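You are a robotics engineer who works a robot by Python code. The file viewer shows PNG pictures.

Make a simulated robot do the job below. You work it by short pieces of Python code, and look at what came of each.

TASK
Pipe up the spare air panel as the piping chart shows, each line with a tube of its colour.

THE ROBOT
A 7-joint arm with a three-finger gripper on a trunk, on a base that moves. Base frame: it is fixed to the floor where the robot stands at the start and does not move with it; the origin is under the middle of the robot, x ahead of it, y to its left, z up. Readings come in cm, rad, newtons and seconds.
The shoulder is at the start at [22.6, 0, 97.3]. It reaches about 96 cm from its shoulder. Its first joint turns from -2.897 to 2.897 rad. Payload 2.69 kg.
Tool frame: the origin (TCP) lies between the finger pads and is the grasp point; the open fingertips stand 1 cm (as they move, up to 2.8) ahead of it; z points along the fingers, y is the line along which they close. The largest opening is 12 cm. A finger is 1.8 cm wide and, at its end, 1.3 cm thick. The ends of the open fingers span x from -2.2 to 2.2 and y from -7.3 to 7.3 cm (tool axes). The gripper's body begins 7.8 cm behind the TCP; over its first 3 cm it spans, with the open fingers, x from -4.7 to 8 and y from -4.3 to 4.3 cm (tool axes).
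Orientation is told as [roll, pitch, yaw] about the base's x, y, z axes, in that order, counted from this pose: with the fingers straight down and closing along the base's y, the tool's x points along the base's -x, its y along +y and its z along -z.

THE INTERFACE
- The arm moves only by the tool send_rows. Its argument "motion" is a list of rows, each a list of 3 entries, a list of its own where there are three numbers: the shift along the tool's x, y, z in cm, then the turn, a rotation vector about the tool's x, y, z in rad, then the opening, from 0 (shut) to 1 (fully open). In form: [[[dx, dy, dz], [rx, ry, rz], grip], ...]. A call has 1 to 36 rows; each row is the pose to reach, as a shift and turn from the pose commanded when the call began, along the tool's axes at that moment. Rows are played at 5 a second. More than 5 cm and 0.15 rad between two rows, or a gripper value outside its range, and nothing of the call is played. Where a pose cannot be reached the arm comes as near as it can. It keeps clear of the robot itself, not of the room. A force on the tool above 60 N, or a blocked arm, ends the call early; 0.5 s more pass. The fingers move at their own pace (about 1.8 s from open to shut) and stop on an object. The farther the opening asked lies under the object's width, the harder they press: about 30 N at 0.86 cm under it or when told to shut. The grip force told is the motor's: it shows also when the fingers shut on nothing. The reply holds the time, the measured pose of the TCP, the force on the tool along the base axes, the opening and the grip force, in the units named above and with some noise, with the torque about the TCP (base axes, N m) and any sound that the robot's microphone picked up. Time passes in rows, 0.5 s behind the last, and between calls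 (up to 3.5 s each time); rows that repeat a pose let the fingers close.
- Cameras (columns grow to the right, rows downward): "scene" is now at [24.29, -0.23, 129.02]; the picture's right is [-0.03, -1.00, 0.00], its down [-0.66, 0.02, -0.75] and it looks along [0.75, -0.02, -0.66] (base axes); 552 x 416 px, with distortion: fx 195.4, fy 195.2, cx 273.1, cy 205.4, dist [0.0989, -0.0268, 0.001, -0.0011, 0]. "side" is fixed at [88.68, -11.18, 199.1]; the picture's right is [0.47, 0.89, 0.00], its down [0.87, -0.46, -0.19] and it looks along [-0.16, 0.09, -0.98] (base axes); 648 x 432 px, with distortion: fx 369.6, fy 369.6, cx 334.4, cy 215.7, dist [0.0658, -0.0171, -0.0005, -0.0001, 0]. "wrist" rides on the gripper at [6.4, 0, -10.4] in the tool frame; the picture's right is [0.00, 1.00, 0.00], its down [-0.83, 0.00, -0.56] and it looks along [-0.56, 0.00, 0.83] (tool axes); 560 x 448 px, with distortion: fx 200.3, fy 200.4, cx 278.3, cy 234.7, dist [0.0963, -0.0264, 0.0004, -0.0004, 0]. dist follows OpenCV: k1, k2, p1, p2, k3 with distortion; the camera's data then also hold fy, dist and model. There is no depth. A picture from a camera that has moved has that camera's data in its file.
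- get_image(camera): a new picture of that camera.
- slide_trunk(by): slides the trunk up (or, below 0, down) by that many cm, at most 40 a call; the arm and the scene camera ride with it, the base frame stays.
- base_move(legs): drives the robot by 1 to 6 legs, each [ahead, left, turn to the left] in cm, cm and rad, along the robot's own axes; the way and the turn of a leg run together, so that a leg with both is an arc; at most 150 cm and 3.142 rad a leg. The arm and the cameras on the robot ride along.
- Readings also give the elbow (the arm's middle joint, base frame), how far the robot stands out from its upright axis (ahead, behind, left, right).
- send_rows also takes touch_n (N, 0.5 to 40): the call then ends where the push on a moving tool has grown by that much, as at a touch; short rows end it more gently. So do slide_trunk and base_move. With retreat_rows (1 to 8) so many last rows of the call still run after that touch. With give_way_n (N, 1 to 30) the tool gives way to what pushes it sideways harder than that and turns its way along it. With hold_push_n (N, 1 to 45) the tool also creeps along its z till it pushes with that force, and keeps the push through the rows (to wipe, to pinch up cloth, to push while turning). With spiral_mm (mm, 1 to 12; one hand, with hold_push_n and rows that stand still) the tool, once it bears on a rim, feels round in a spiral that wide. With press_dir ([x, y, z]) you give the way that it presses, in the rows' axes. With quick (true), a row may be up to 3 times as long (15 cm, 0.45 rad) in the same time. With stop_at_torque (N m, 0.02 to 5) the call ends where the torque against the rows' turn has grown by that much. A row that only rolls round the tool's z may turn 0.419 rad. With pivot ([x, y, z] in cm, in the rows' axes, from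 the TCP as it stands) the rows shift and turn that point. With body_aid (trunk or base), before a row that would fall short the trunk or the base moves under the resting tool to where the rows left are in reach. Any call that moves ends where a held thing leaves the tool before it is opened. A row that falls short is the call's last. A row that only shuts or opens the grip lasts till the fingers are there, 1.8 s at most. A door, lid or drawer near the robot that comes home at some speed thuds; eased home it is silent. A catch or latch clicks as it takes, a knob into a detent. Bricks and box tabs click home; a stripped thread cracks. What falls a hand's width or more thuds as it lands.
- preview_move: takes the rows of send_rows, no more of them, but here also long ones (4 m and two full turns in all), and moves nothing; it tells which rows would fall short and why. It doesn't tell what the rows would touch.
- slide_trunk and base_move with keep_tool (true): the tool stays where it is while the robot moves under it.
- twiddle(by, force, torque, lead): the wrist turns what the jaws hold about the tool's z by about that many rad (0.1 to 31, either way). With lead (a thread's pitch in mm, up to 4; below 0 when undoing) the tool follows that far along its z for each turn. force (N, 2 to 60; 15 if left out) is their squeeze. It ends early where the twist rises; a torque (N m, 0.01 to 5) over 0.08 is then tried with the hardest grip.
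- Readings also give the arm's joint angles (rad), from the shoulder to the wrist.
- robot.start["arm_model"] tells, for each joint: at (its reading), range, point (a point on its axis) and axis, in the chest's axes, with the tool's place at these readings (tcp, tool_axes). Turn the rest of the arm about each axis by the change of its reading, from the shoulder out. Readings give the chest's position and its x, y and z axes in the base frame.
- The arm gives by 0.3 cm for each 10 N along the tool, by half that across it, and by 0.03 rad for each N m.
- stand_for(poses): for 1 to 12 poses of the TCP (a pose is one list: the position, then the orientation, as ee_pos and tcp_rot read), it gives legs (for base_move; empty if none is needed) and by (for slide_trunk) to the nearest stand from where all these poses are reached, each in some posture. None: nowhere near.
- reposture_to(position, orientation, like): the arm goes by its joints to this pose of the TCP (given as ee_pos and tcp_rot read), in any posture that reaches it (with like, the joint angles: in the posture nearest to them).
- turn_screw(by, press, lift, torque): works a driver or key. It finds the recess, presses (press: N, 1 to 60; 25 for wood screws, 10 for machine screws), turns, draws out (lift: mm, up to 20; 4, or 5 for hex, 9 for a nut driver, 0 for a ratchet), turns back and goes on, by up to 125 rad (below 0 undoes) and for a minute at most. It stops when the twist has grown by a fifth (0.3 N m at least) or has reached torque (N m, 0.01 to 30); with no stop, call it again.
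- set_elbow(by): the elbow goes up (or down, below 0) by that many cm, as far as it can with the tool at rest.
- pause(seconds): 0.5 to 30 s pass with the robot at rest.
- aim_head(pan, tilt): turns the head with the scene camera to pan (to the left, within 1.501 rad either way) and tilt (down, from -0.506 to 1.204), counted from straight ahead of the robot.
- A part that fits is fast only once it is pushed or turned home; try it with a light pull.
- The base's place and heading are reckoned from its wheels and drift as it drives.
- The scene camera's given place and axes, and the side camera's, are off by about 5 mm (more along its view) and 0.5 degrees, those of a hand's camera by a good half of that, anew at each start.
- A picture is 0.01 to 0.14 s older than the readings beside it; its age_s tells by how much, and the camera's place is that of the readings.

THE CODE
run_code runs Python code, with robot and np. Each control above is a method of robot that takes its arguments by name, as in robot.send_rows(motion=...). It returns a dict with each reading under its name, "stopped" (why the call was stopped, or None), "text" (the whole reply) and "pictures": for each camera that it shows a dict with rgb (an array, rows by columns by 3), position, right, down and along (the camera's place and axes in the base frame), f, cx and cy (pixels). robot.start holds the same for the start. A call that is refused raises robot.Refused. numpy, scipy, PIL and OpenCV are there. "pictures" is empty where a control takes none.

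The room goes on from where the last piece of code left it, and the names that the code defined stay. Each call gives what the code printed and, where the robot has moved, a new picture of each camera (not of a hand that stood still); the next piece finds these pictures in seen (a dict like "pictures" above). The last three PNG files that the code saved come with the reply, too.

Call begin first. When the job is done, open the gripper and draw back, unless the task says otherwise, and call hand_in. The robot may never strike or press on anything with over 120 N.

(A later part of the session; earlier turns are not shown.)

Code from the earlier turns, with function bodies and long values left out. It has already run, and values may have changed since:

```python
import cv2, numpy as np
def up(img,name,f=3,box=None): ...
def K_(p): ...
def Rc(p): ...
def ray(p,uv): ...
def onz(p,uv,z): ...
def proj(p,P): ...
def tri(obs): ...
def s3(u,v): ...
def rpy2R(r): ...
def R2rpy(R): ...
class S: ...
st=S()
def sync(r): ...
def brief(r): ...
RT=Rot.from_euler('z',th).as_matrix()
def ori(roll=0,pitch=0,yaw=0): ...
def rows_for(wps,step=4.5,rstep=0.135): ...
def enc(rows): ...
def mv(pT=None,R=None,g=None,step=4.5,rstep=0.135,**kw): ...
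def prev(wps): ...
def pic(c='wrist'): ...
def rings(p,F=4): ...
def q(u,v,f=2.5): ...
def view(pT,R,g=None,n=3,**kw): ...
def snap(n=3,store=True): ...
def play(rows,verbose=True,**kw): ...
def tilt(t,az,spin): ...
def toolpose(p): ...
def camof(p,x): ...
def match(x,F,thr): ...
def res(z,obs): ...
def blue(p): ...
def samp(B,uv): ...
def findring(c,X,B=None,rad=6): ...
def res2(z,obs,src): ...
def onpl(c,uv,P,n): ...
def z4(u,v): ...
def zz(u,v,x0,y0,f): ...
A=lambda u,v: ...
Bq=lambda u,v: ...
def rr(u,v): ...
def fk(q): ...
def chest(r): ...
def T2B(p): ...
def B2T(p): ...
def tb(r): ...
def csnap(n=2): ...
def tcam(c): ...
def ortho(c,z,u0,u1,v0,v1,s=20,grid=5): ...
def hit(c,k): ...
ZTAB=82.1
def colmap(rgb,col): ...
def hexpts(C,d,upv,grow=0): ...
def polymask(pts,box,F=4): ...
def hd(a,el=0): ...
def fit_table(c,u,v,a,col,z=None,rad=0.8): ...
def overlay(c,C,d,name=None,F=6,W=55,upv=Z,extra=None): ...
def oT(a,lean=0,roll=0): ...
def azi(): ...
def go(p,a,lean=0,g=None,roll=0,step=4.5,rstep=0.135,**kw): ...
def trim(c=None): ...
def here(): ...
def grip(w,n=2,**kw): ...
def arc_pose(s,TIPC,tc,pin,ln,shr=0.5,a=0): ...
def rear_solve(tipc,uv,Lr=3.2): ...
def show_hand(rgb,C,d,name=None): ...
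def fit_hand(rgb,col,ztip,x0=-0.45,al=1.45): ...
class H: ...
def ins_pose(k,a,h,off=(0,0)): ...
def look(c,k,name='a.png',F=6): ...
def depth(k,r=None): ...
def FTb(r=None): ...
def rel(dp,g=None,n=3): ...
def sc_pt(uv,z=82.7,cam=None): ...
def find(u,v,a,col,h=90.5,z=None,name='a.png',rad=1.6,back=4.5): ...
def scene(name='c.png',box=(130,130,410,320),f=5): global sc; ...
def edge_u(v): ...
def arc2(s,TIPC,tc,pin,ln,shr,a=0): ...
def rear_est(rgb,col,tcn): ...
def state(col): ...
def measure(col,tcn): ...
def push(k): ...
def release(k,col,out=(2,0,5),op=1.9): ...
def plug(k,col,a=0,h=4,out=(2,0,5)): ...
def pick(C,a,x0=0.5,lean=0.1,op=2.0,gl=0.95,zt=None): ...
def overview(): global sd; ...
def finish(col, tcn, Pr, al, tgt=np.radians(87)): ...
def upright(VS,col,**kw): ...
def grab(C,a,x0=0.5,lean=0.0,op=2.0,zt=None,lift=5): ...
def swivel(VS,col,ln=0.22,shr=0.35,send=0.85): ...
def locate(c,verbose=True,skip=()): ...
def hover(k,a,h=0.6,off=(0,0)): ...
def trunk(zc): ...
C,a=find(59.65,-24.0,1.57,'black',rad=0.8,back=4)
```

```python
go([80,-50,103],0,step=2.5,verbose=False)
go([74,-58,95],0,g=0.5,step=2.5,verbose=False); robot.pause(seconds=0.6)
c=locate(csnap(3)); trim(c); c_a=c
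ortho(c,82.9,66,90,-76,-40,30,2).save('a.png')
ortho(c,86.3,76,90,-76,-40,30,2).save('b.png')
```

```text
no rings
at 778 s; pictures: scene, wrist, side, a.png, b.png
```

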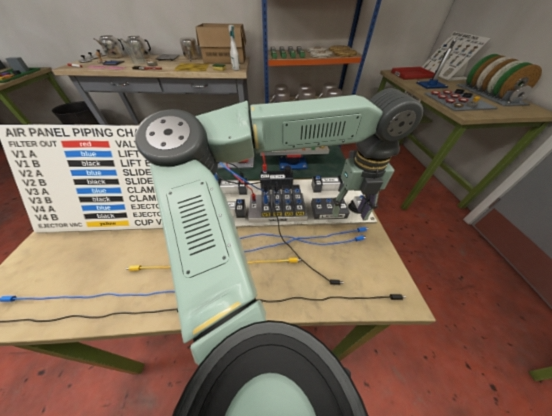

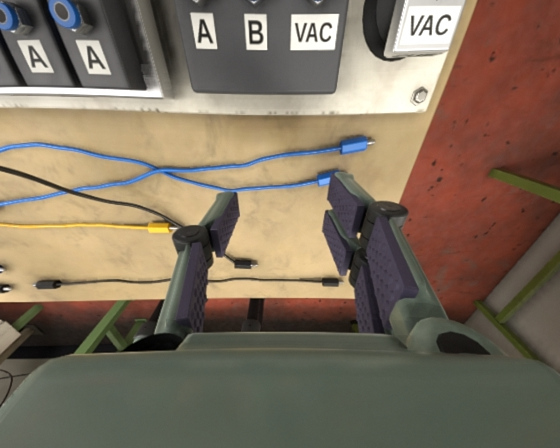

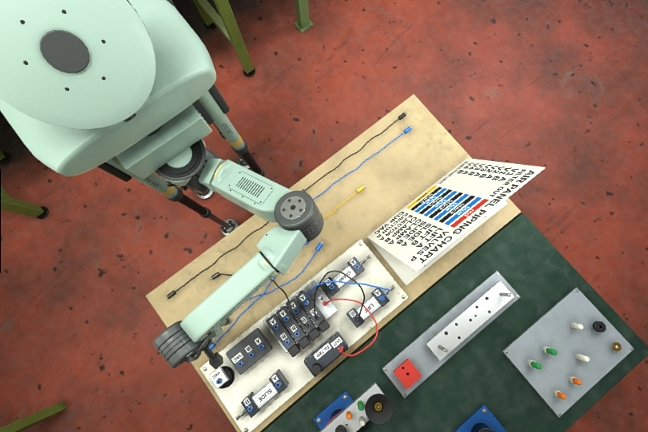

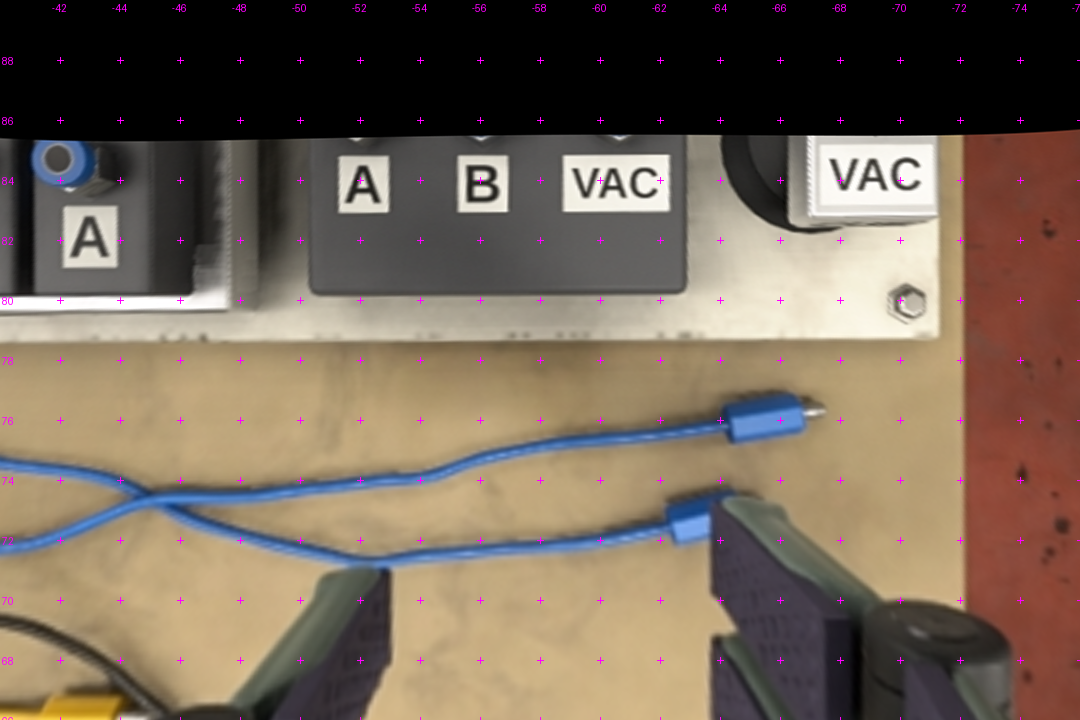

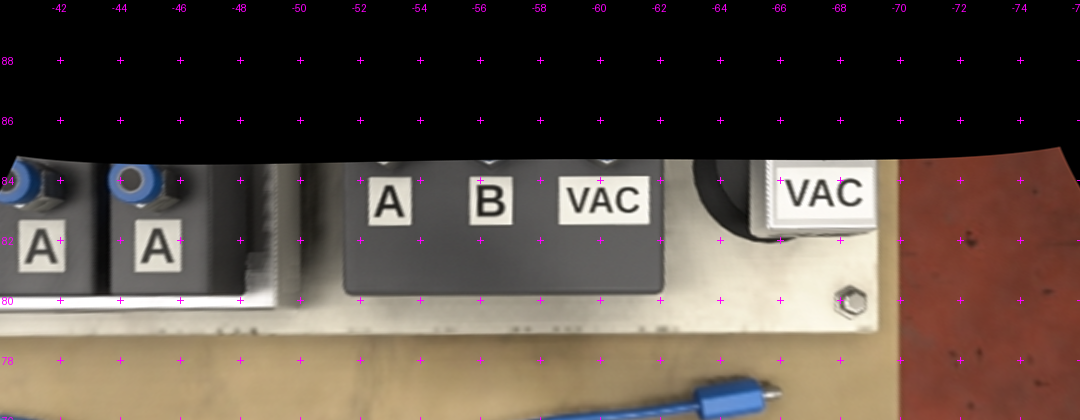

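```python
def edge_u(v): return 78.49+0.0052*(-19.5-v)
def state(col):
    c=csnap(1); tcn=c['R'].T@(np.array([edge_u(c['t'][1])-0.22,c['t'][1],ZTAB+0.22])-c['t']); g,al,Pr=rear_est(c['rgb'],col,tcn)
    print('tip',np.round(tcn,2),'rear',np.round(Pr,2),'al',round(np.degrees(al)),'g',round(g,1),'F',np.round(FTb(),1),st.r['opening']); H.ims.append(c['rgb'][160:250,255:310]); up(np.hstack(H.ims),'b.png',4)
    return tcn,Pr,al
def finish(col,tcn,Pr,al,tgt=np.radians(87)):
    R=RT.T@st.R; Pw=here()+R@Pr; R1=oT(0,0); th_=np.arctan2(-(R@(tcn-Pr))[2],(R@(tcn-Pr))[0])
    dx=3.0*(np.cos(th_)-np.cos(tgt)); dz=3.0*(np.sin(tgt)-np.sin(th_))*0.5
    p=Pw+[np.clip(dx*0.9,-0.12,1.2),0,dz]-R1@Pr
    if -55<p[1]<-40: p[0]=min(p[0],78.55)
    mv(p,RT@R1,step=0.12,rstep=0.02,verbose=False)
    for i in range(10):
        F=FTb(); e=B2T(st.r['ee_pos'])[2]-ZTAB-4.35
        if e<0.05 and F[2]>4: break
        rel([0,0,-np.clip(e+max(0,7-F[2])/30,0.1,0.3)])
    tcn,Pr,al=state(col); F=FTb(); H.alw=al
    mv(here()+[-0.12,0,F[2]/24+0.1],step=0.2,verbose=False); grip(0.0,4,verbose=False)
    return tcn
T_=onz(c_a,(244,264),82.7); print(T_)
go([66,-52,96],-1.7,verbose=False)
C,a=find(T_[0],T_[1],-1.7,'black',back=2.5)
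if grab(C,a,x0=0.55):
    go([68,-53,92],-0.8,step=2.5,rstep=0.1,verbose=False)
    go([73,-48.65,89],0,step=2,rstep=0.1,verbose=False); robot.pause(seconds=0.6)
    c=trim(csnap(2)); ortho(c,82.9,68,84,-58,-40,45,1).save('c.png')
```

```text
[ 59.5565693  -52.86019625  82.7       ]
sleeve [ 59.7  -52.64  -1.65] score 0.62 q [-0.75, 1.763, 1.215, 2.508, 1.175, 1.62, -0.096]
table touch -0.11
in hand [ 0.67 -0.03  2.18] open 1.42 gf 29.6
open 1.42
at 799 s; pictures: scene, wrist, side, a.png, b.png, c.png
```

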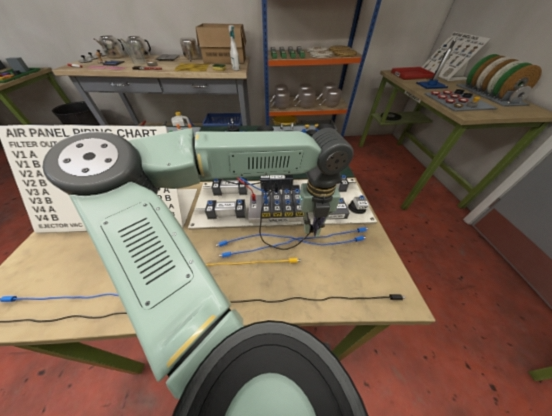

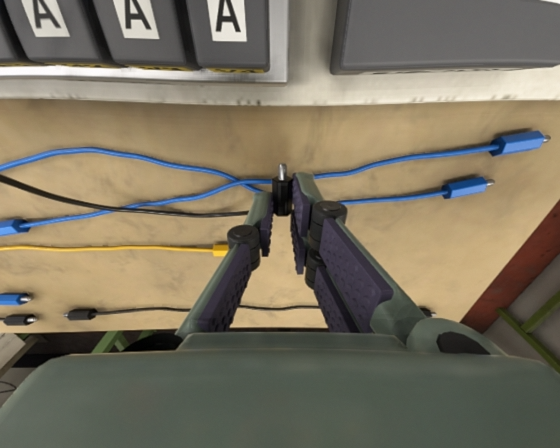

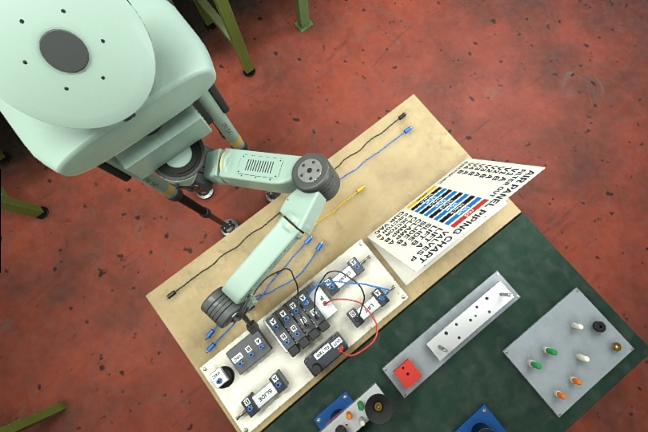

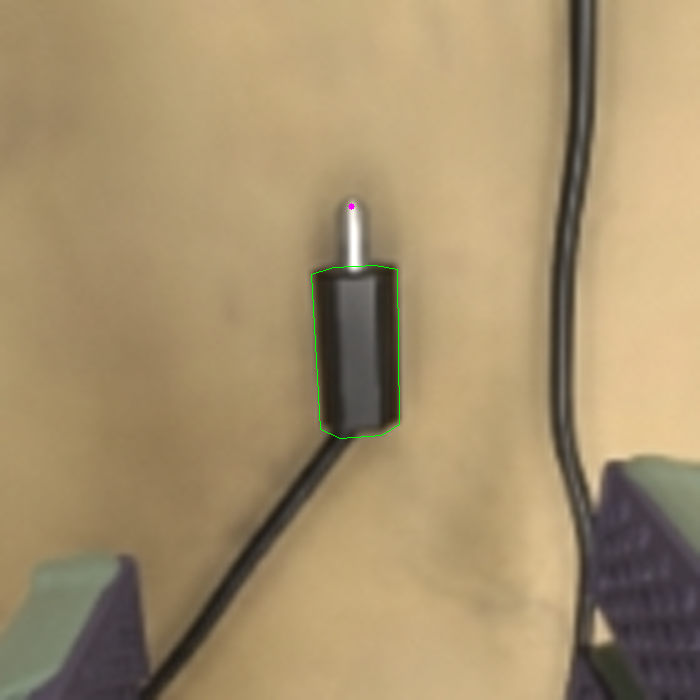

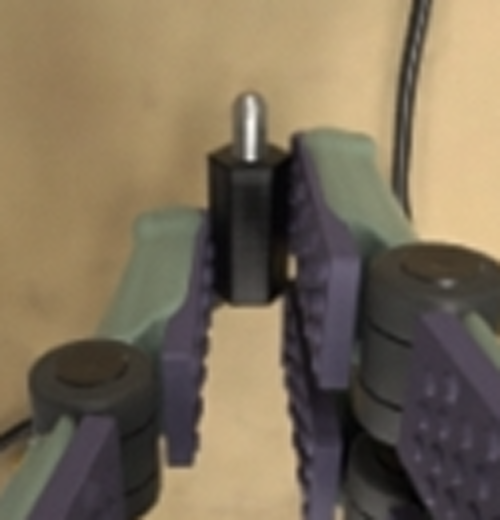

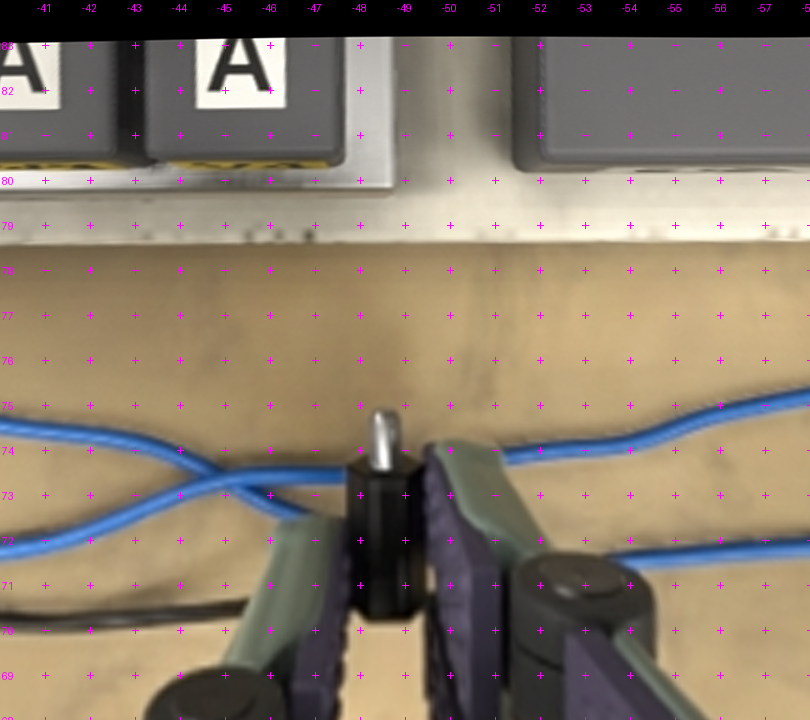

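```python
go([68,-54,90],-1.5,step=2,rstep=0.1,verbose=False); c1=csnap(1)
go([66,-56,88],-2.4,step=2,rstep=0.1); c2=csnap(1)
up(np.hstack([c1['rgb'][140:340,180:380],c2['rgb'][140:340,180:380]]),'a.png',4)
scene(box=(230,150,430,320),f=5)
```

```text
t 805.7 pos [ 66.07 -56.23  88.11] rpy [0.006 0.    0.743] F [ 0.7 -0.4 -0.4] op 1.42 gf 29.9 elb [ 69. -20. 107.]
at 806 s; pictures: scene, wrist, side, a.png, c.png
```

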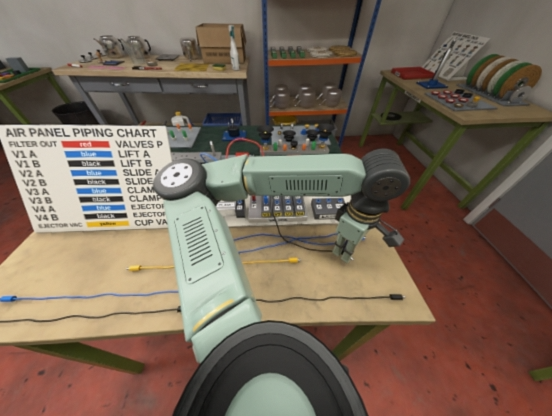

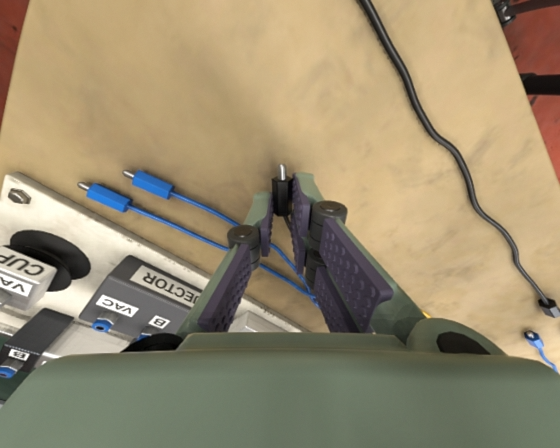

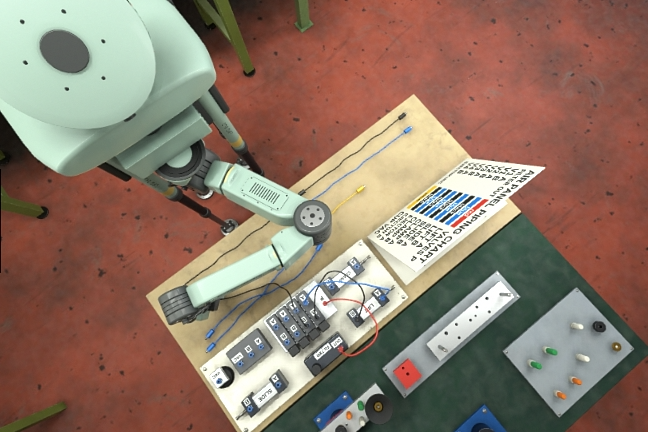

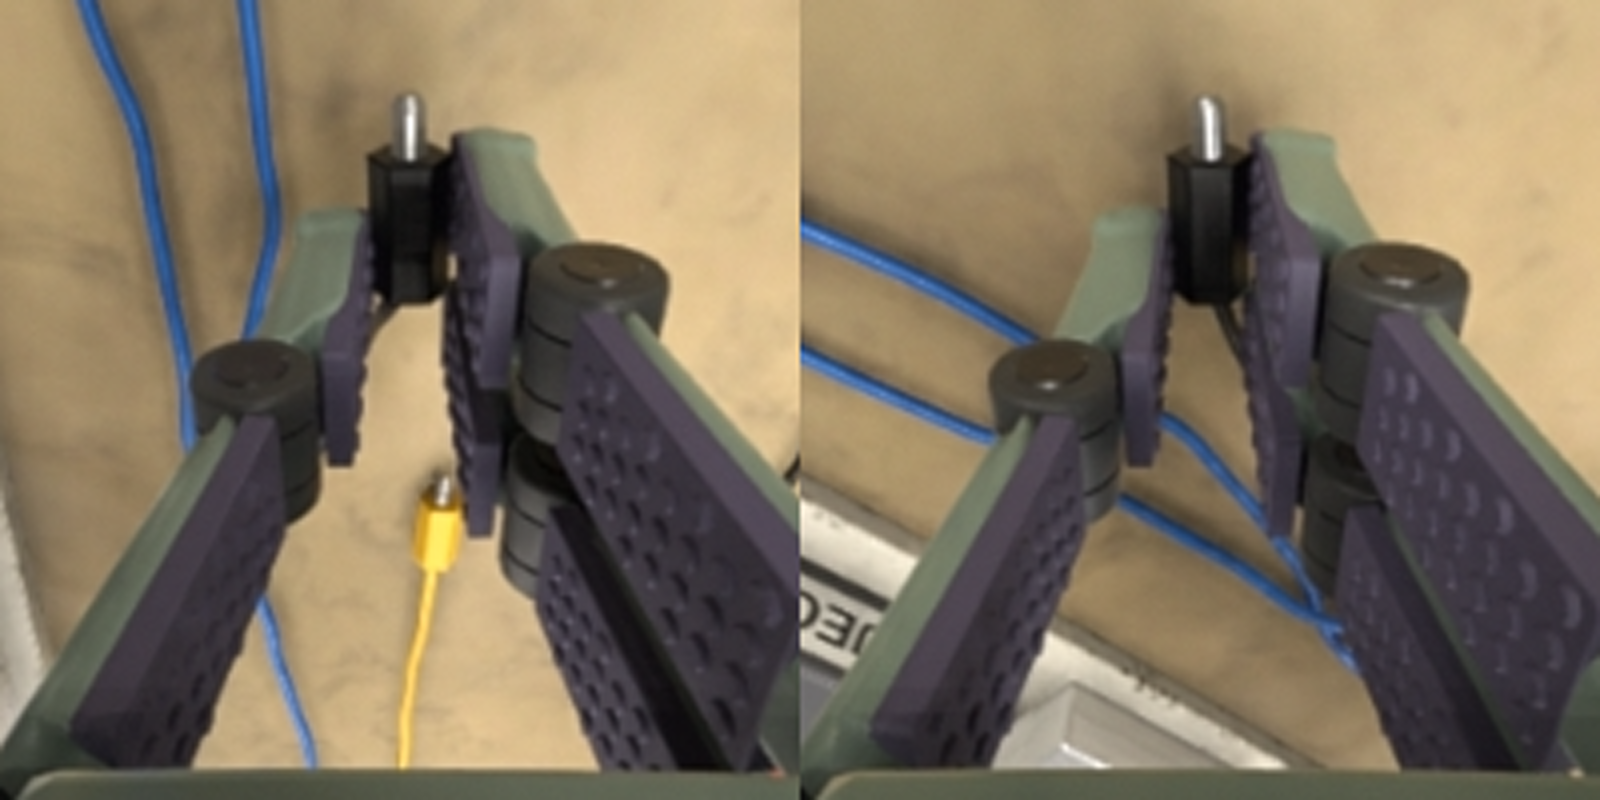

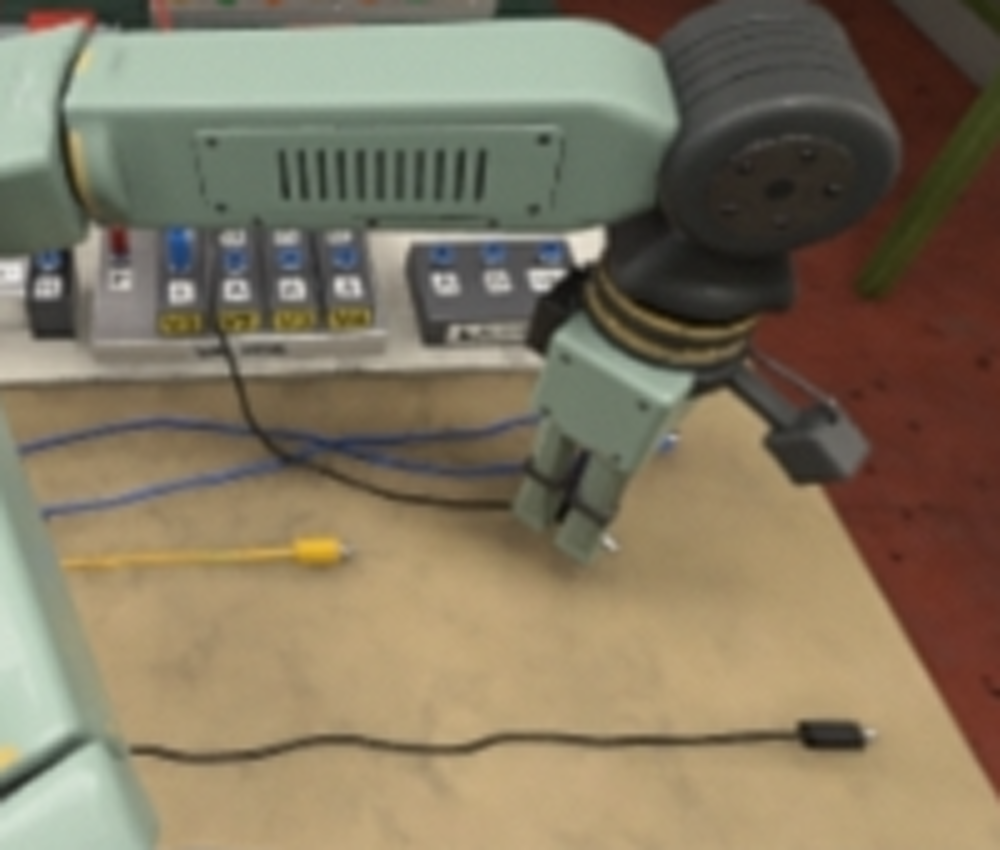

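```python
go([64,-53,86.5],-2.0,step=1,rstep=0.1,verbose=False); robot.pause(seconds=0.5); trim()
go([64,-53,85.0],-2.0,step=0.3,touch_n=3); c1=csnap(1)
go([64,-50,85.0],-1.0,step=1,rstep=0.1,verbose=False); c2=csnap(1)
go([65,-48.6,85.0],0,step=1,rstep=0.1); c3=csnap(1)
up(np.hstack([c_['rgb'][140:340,190:350] for c_ in(c1,c2,c3)]),'a.png',3.3)
scene(box=(230,150,430,320),f=5)
```

```text
t 810.0 pos [ 63.83 -53.21  84.99] rpy [-1.000e-03 -3.000e-03  1.145e+00] F [ 1.2 -1.2  0.7] op 1.42 gf 29.9 elb [ 67. -17. 106.] 
t 816.0 pos [ 64.8  -48.66  84.94] rpy [-4.000e-03  2.000e-03 -3.138e+00] F [0.7 1.2 0.3] op 1.42 gf 29.7 elb [ 63. -13. 111.]
at 816 s; pictures: scene, wrist, side, a.png, c.png
```

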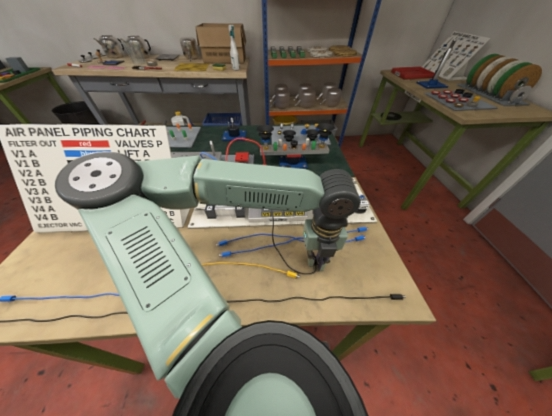

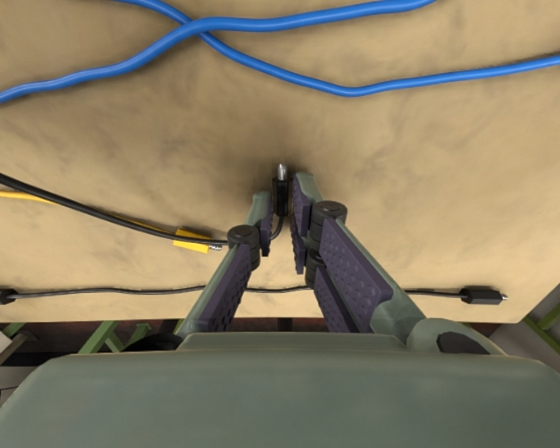

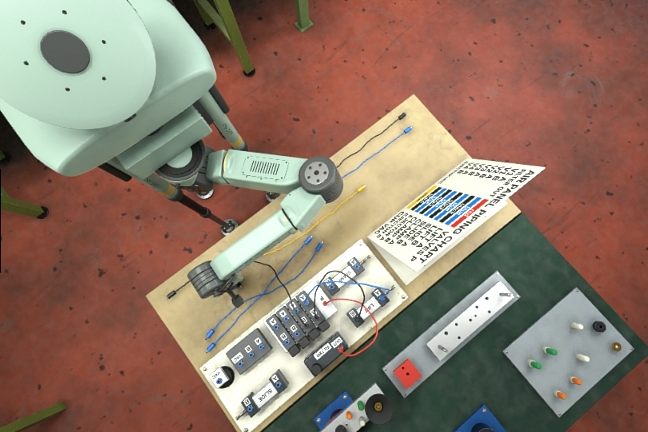

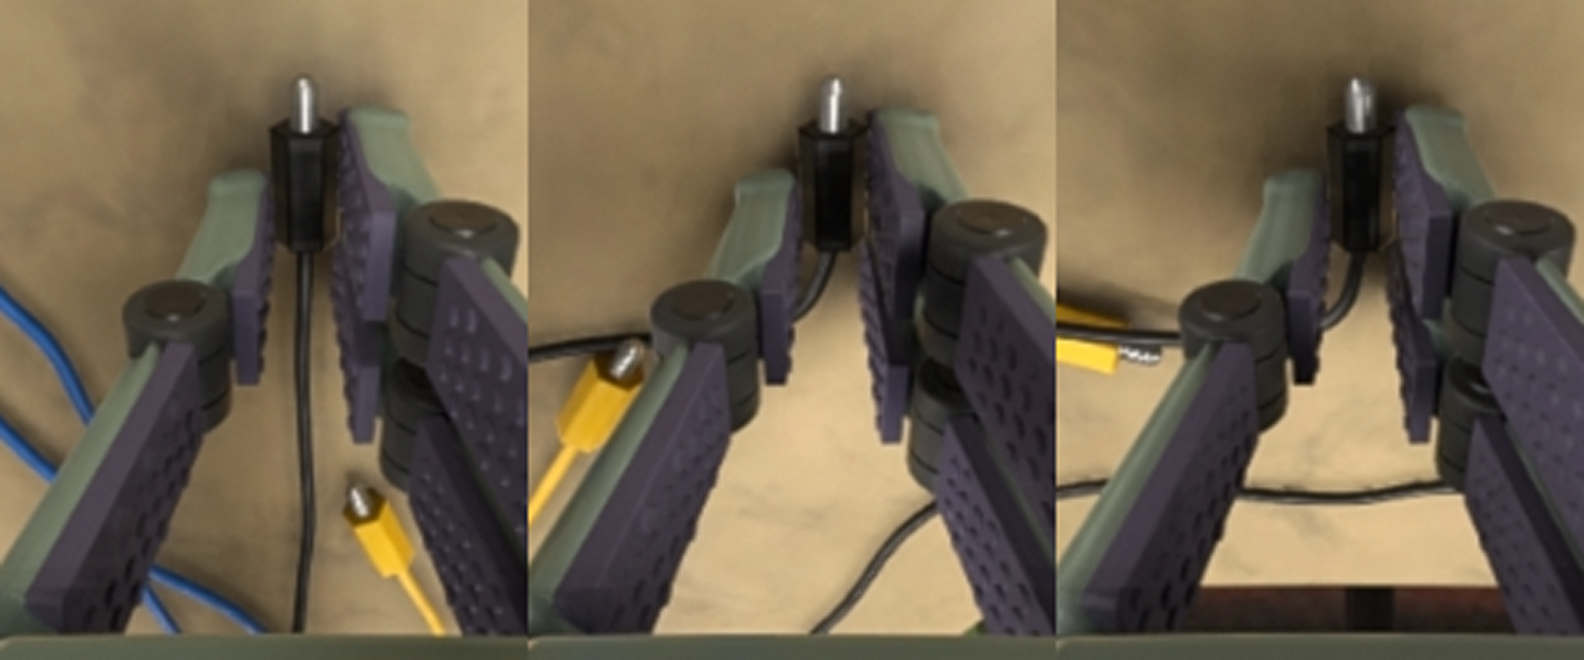

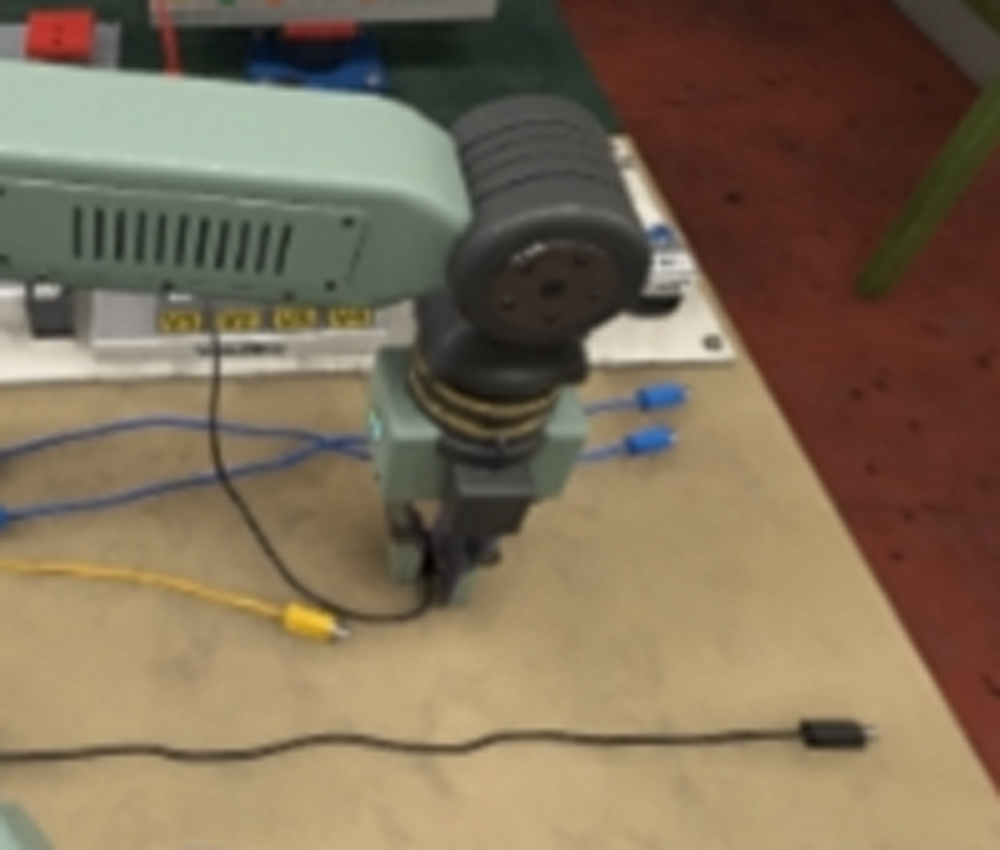

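```python
go([68,-48.65,86.4],0,0.15,step=1,rstep=0.08,verbose=False)
go([75.3,-48.65,86.4],0,0.0,step=1,rstep=0.08,verbose=False); c1=csnap(1)
up(c1['rgb'],'c.png',4,(190,120,370,320))
```

```text
at 820 s; pictures: scene, wrist, side, c.png
```

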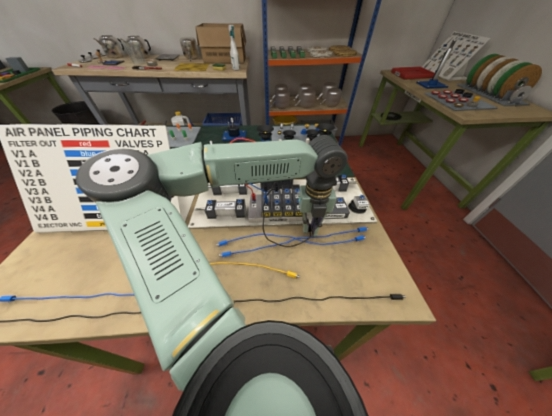

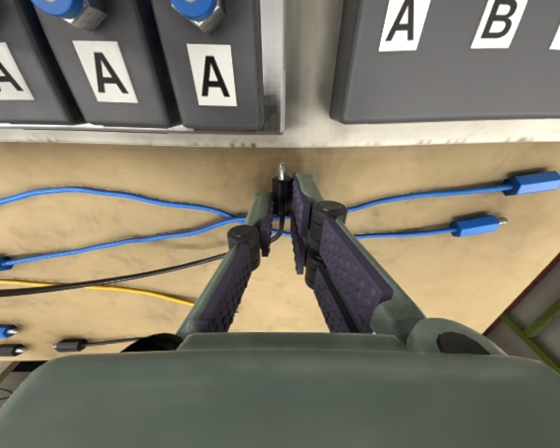

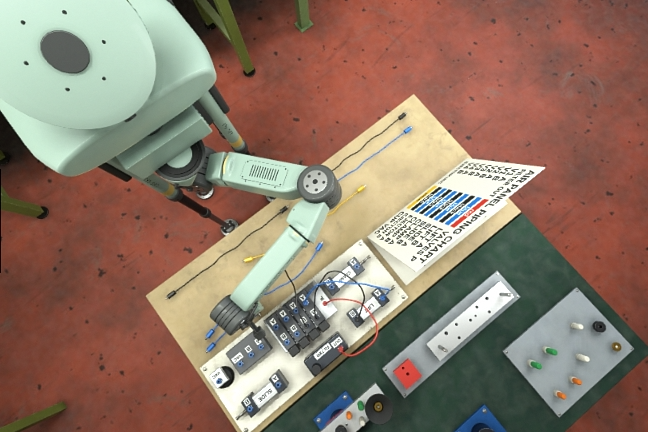

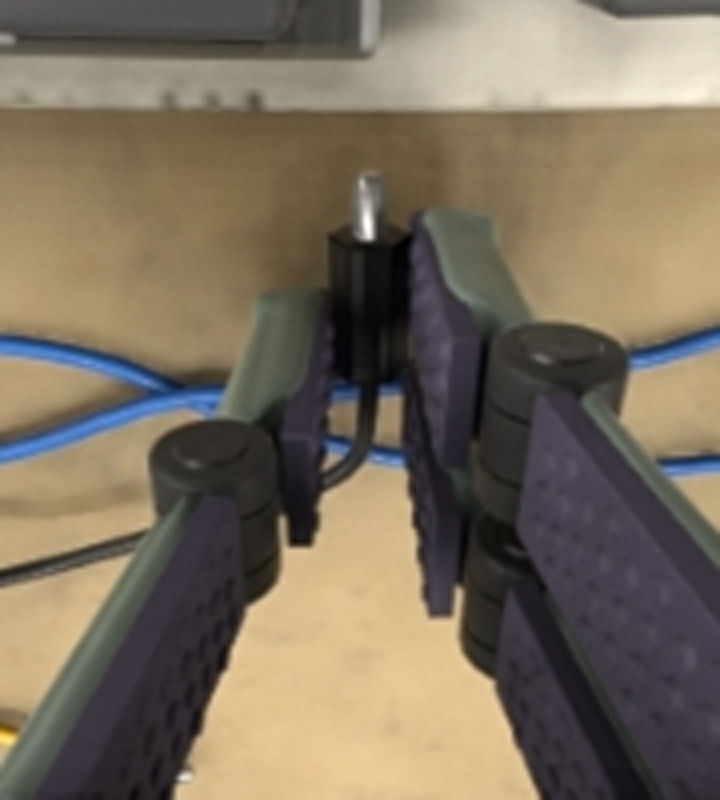

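```python
ok=upright(-48.75,'black')
scene(box=(200,130,430,320),f=4)
```

```text
floor 0.04 wall -0.06 gf 12.7  F [-10.5  -0.7   3.3] 1.42 F [-2.1  0.9 -1. ] 1.2 F [-4.2  0.8 -1. ] 1.2
tip [ 0.54 -0.01  4.26] rear [ 0.7  -0.    1.07] al 93 g 5.0 F [-6.9 -0.4  3. ] 1.2
!!! odd pose
at 839 s; pictures: scene, wrist, side, b.png, c.png
```

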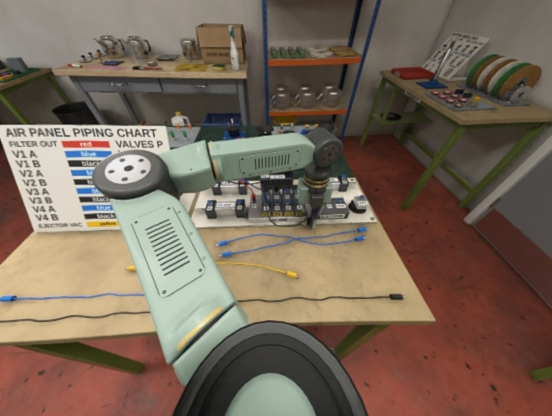

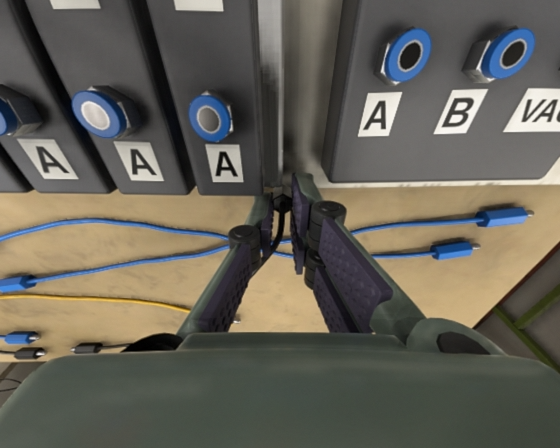

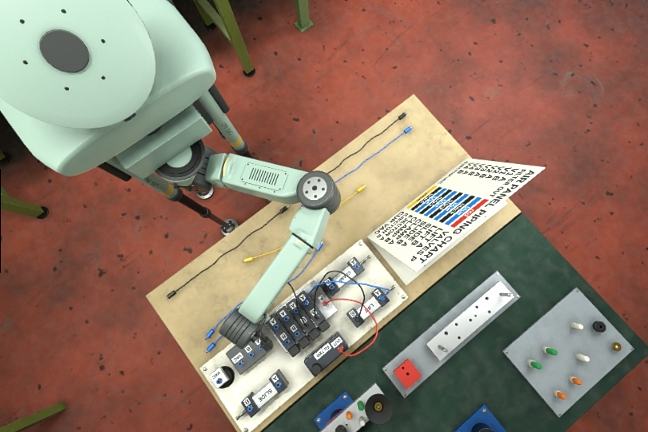

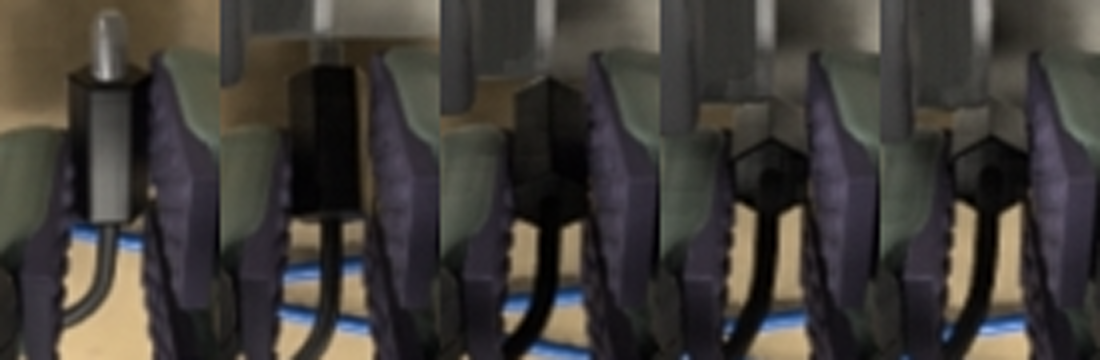

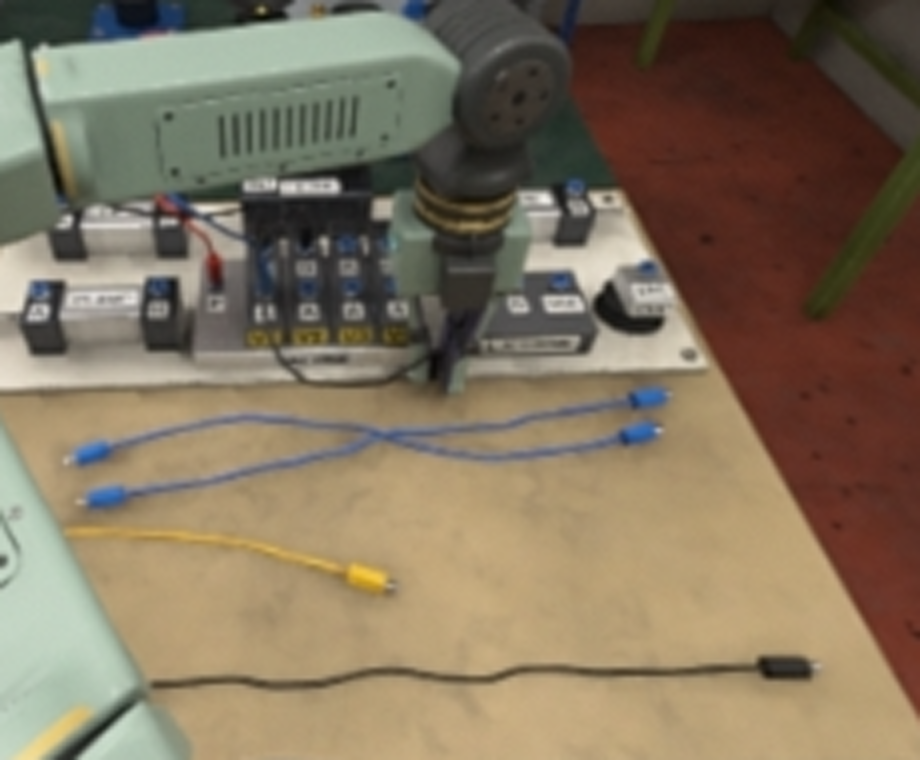

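```python
def upright2(col):
    tcn,Pr,al=state(col)
    if al<0.9 or Pr[0]<-1.05 or Pr[0]>0.9: print('!!! odd pose'); return False
    tcn=finish(col,tcn,Pr,al); measure(col,tcn)
    xi=H.tip[0]-0.22*np.cos(H.al); good=abs(xi-tcn[0]+0.14)<0.17
    H.tip[2]=0.5*(H.tip[2]+tcn[2]+0.22)
    H.al=0.5*(H.al+H.alw); H.tip[0]=0.5*(xi+tcn[0])+0.22*np.cos(H.al); print('tip',np.round(H.tip,2),'al',round(np.degrees(H.al),1),'agree',good)
    return good
def upright(VS,col,**kw):
    if not swivel(VS,col,**kw): return False
    print(); return upright2(col)
if upright2('black'):
    go([77,-52,101],0,step=2.5,verbose=False)
    r=go([90,-55,104],-0.8,step=1.5,touch_n=5)
    r=go([98,-57,101],-1.5,step=1.5,touch_n=5)
    scene(box=(200,100,430,280),f=4)
```

```text
tip [ 0.54 -0.01  4.26] rear [ 0.7  -0.    1.07] al 93 g 4.8 F [-6.9 -0.4  3. ] 1.2
tip [ 0.53 -0.    4.22] rear [ 0.72 -0.    1.03] al 93 g 4.6 F [-4.3  1.5  6.3] 1.2
ztip 4.35 x 0.35 wall x 0.53 al 97.8 [1.5 4.9] open 1.2
tip [0.42 0.   4.4 ] al 95.6 agree True
t 859.0 pos [ 89.97 -54.9  103.87] rpy [-1.000e-03  2.000e-03  2.336e+00] F [-0.4  0.6  0.6] op 1.2 gf 30.0 elb [ 69. -27. 116.] 
t 863.1 pos [ 97.99 -57.02 101.11] rpy [-0.009  0.002  1.637] F [0.9 0.7 0. ] op 1.2 gf 29.9 elb [ 71. -35. 114.]
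at 863 s; pictures: scene, wrist, side, b.png, a.png, c.png
```

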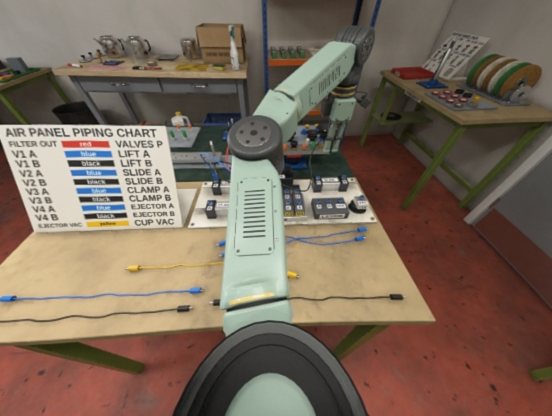

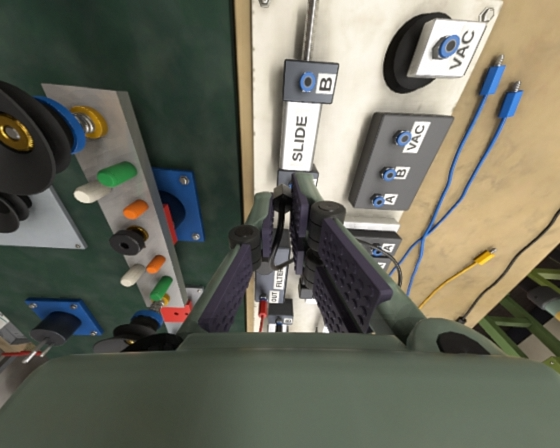

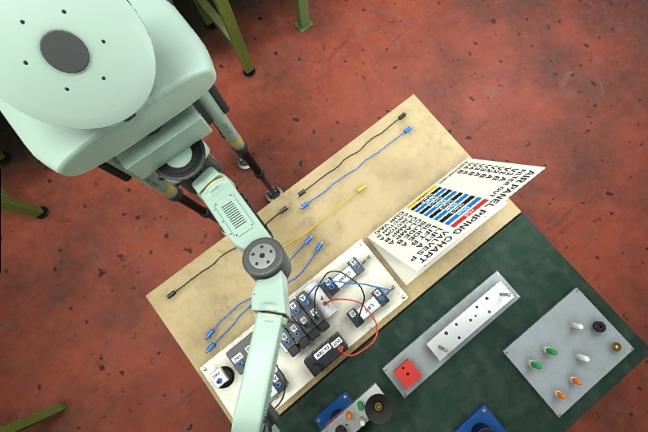

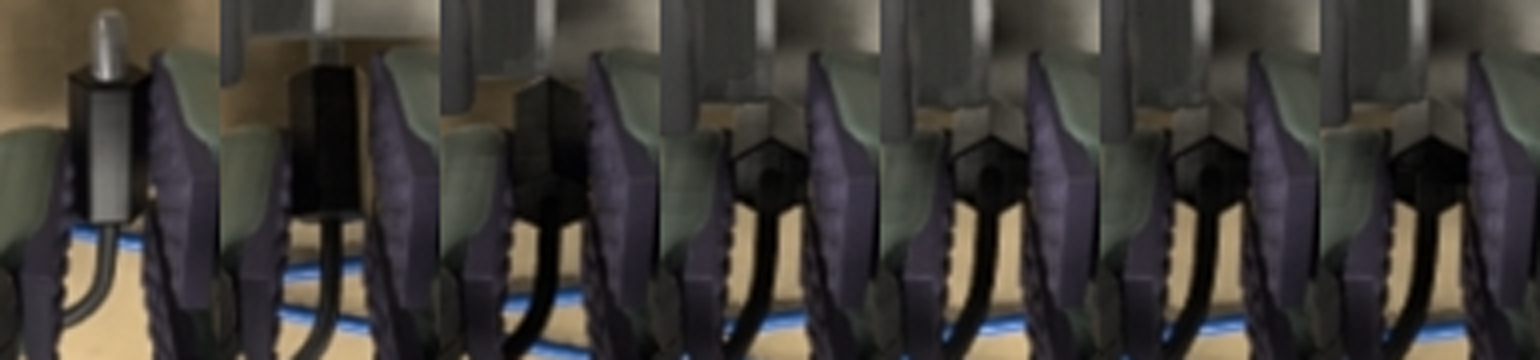

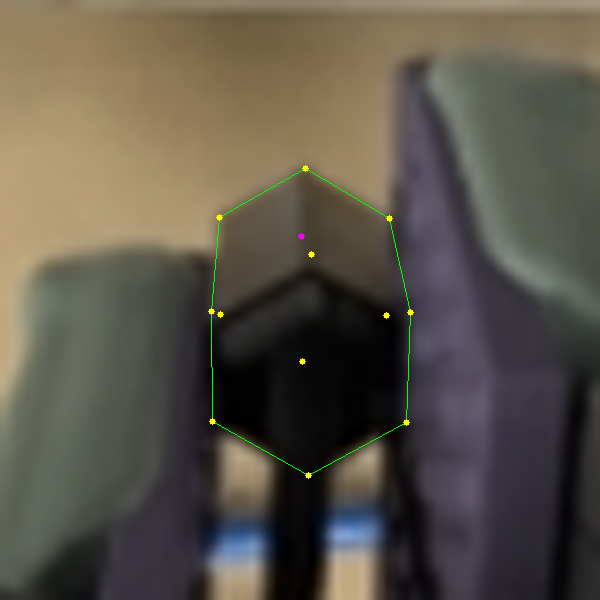

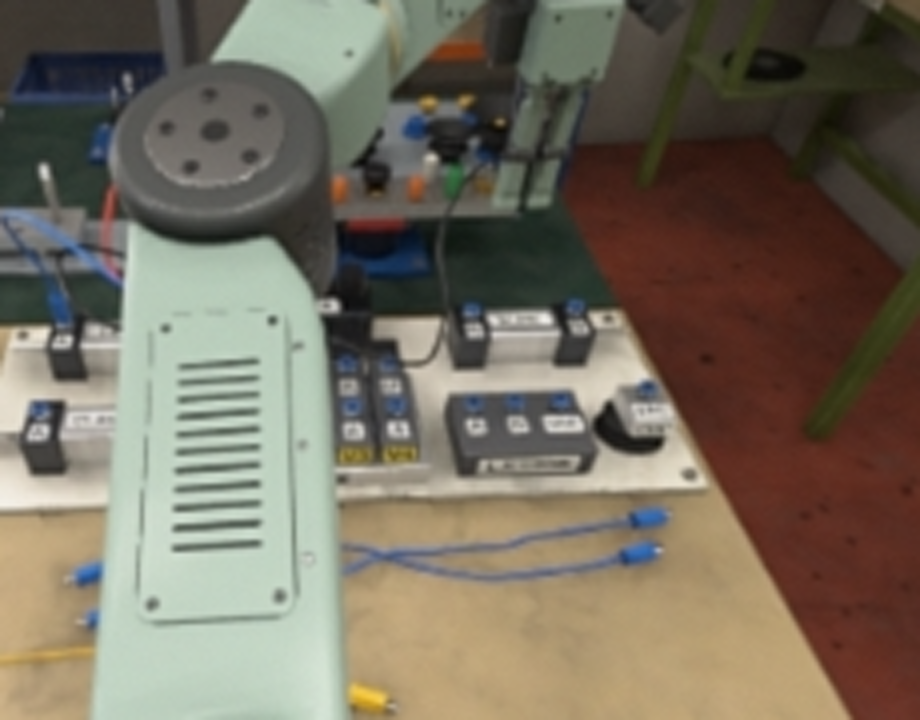

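```python
if plug('SB','black',-1.5,3,out=(0,-1.5,6)):
    r=go([90,-66,106],-1.5,step=1.5,touch_n=5)
    if not r['stopped']:
        go([72,-55,110],-0.8,verbose=False); go([66,-5,104],0.8,g=0.5,verbose=False); overview()
```

```text
t 866.9 pos [ 95.99 -63.48  95.82] rpy [-0.     0.098  1.639] F [-0.5 -0.4  0. ] op 1.2 gf 29.9 elb [ 72. -35. 111.] 
rings ['CUP', 'EV'] corr [0.07 0.01 0.01] res 0.2
rings ['CUP', 'EV'] corr [-0.01 -0.09  0.02] res 0.1
tip-ring [-0.01  0.03  0.49]
first touch [-0.16 -0.01 -0.18] [ 0.1 -0.6  0. ] True
   [-1.3 -1.6  1.7] [-0.16  0.   -0.18]  
   [-0.3 -0.8  4.8] [-0.16 -0.01 -0.2 ]  
   [0.5 0.1 6.1] [-0.04 -0.02 -0.38]  
   [ 0.8 -0.3  7.7] [-0.05 -0.02 -0.43]  
   [ 0.   0.  10.2] [-0.09  0.05 -0.42]  
   [0.5 0.3 9.6] [-0.09  0.08 -0.87]  
   [ 0.6 -0.2  9.1] [-0.13 -0.12 -0.92] ['heard: snap'] 
   [ 0.5 -0.2 10.1] [-0.01  0.01 -1.11]  
   [-1.2 -1.1 14.3] [-0.    0.01 -1.12]  
   [-1.3  0.6 16.8] [ 0.01  0.01 -1.12]  
pull [-1.7  0.  -7.5] [ 0.    0.01 -1.12] []
t 893.2 pos [ 96.07 -64.9  100.26] rpy [-0.003  0.095  1.644] F [ 0.1  0.7 -0.1] op 1.92 gf 0.0 elb [ 72. -38. 113.] 
t 897.1 pos [ 90.09 -66.1  105.99] rpy [0.003 0.003 1.643] F [-0.9  1.1 -0.3] op 1.92 gf 0.0 elb [ 70. -38. 117.]
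at 902 s; pictures: scene, wrist, side, a.png, c.png
```

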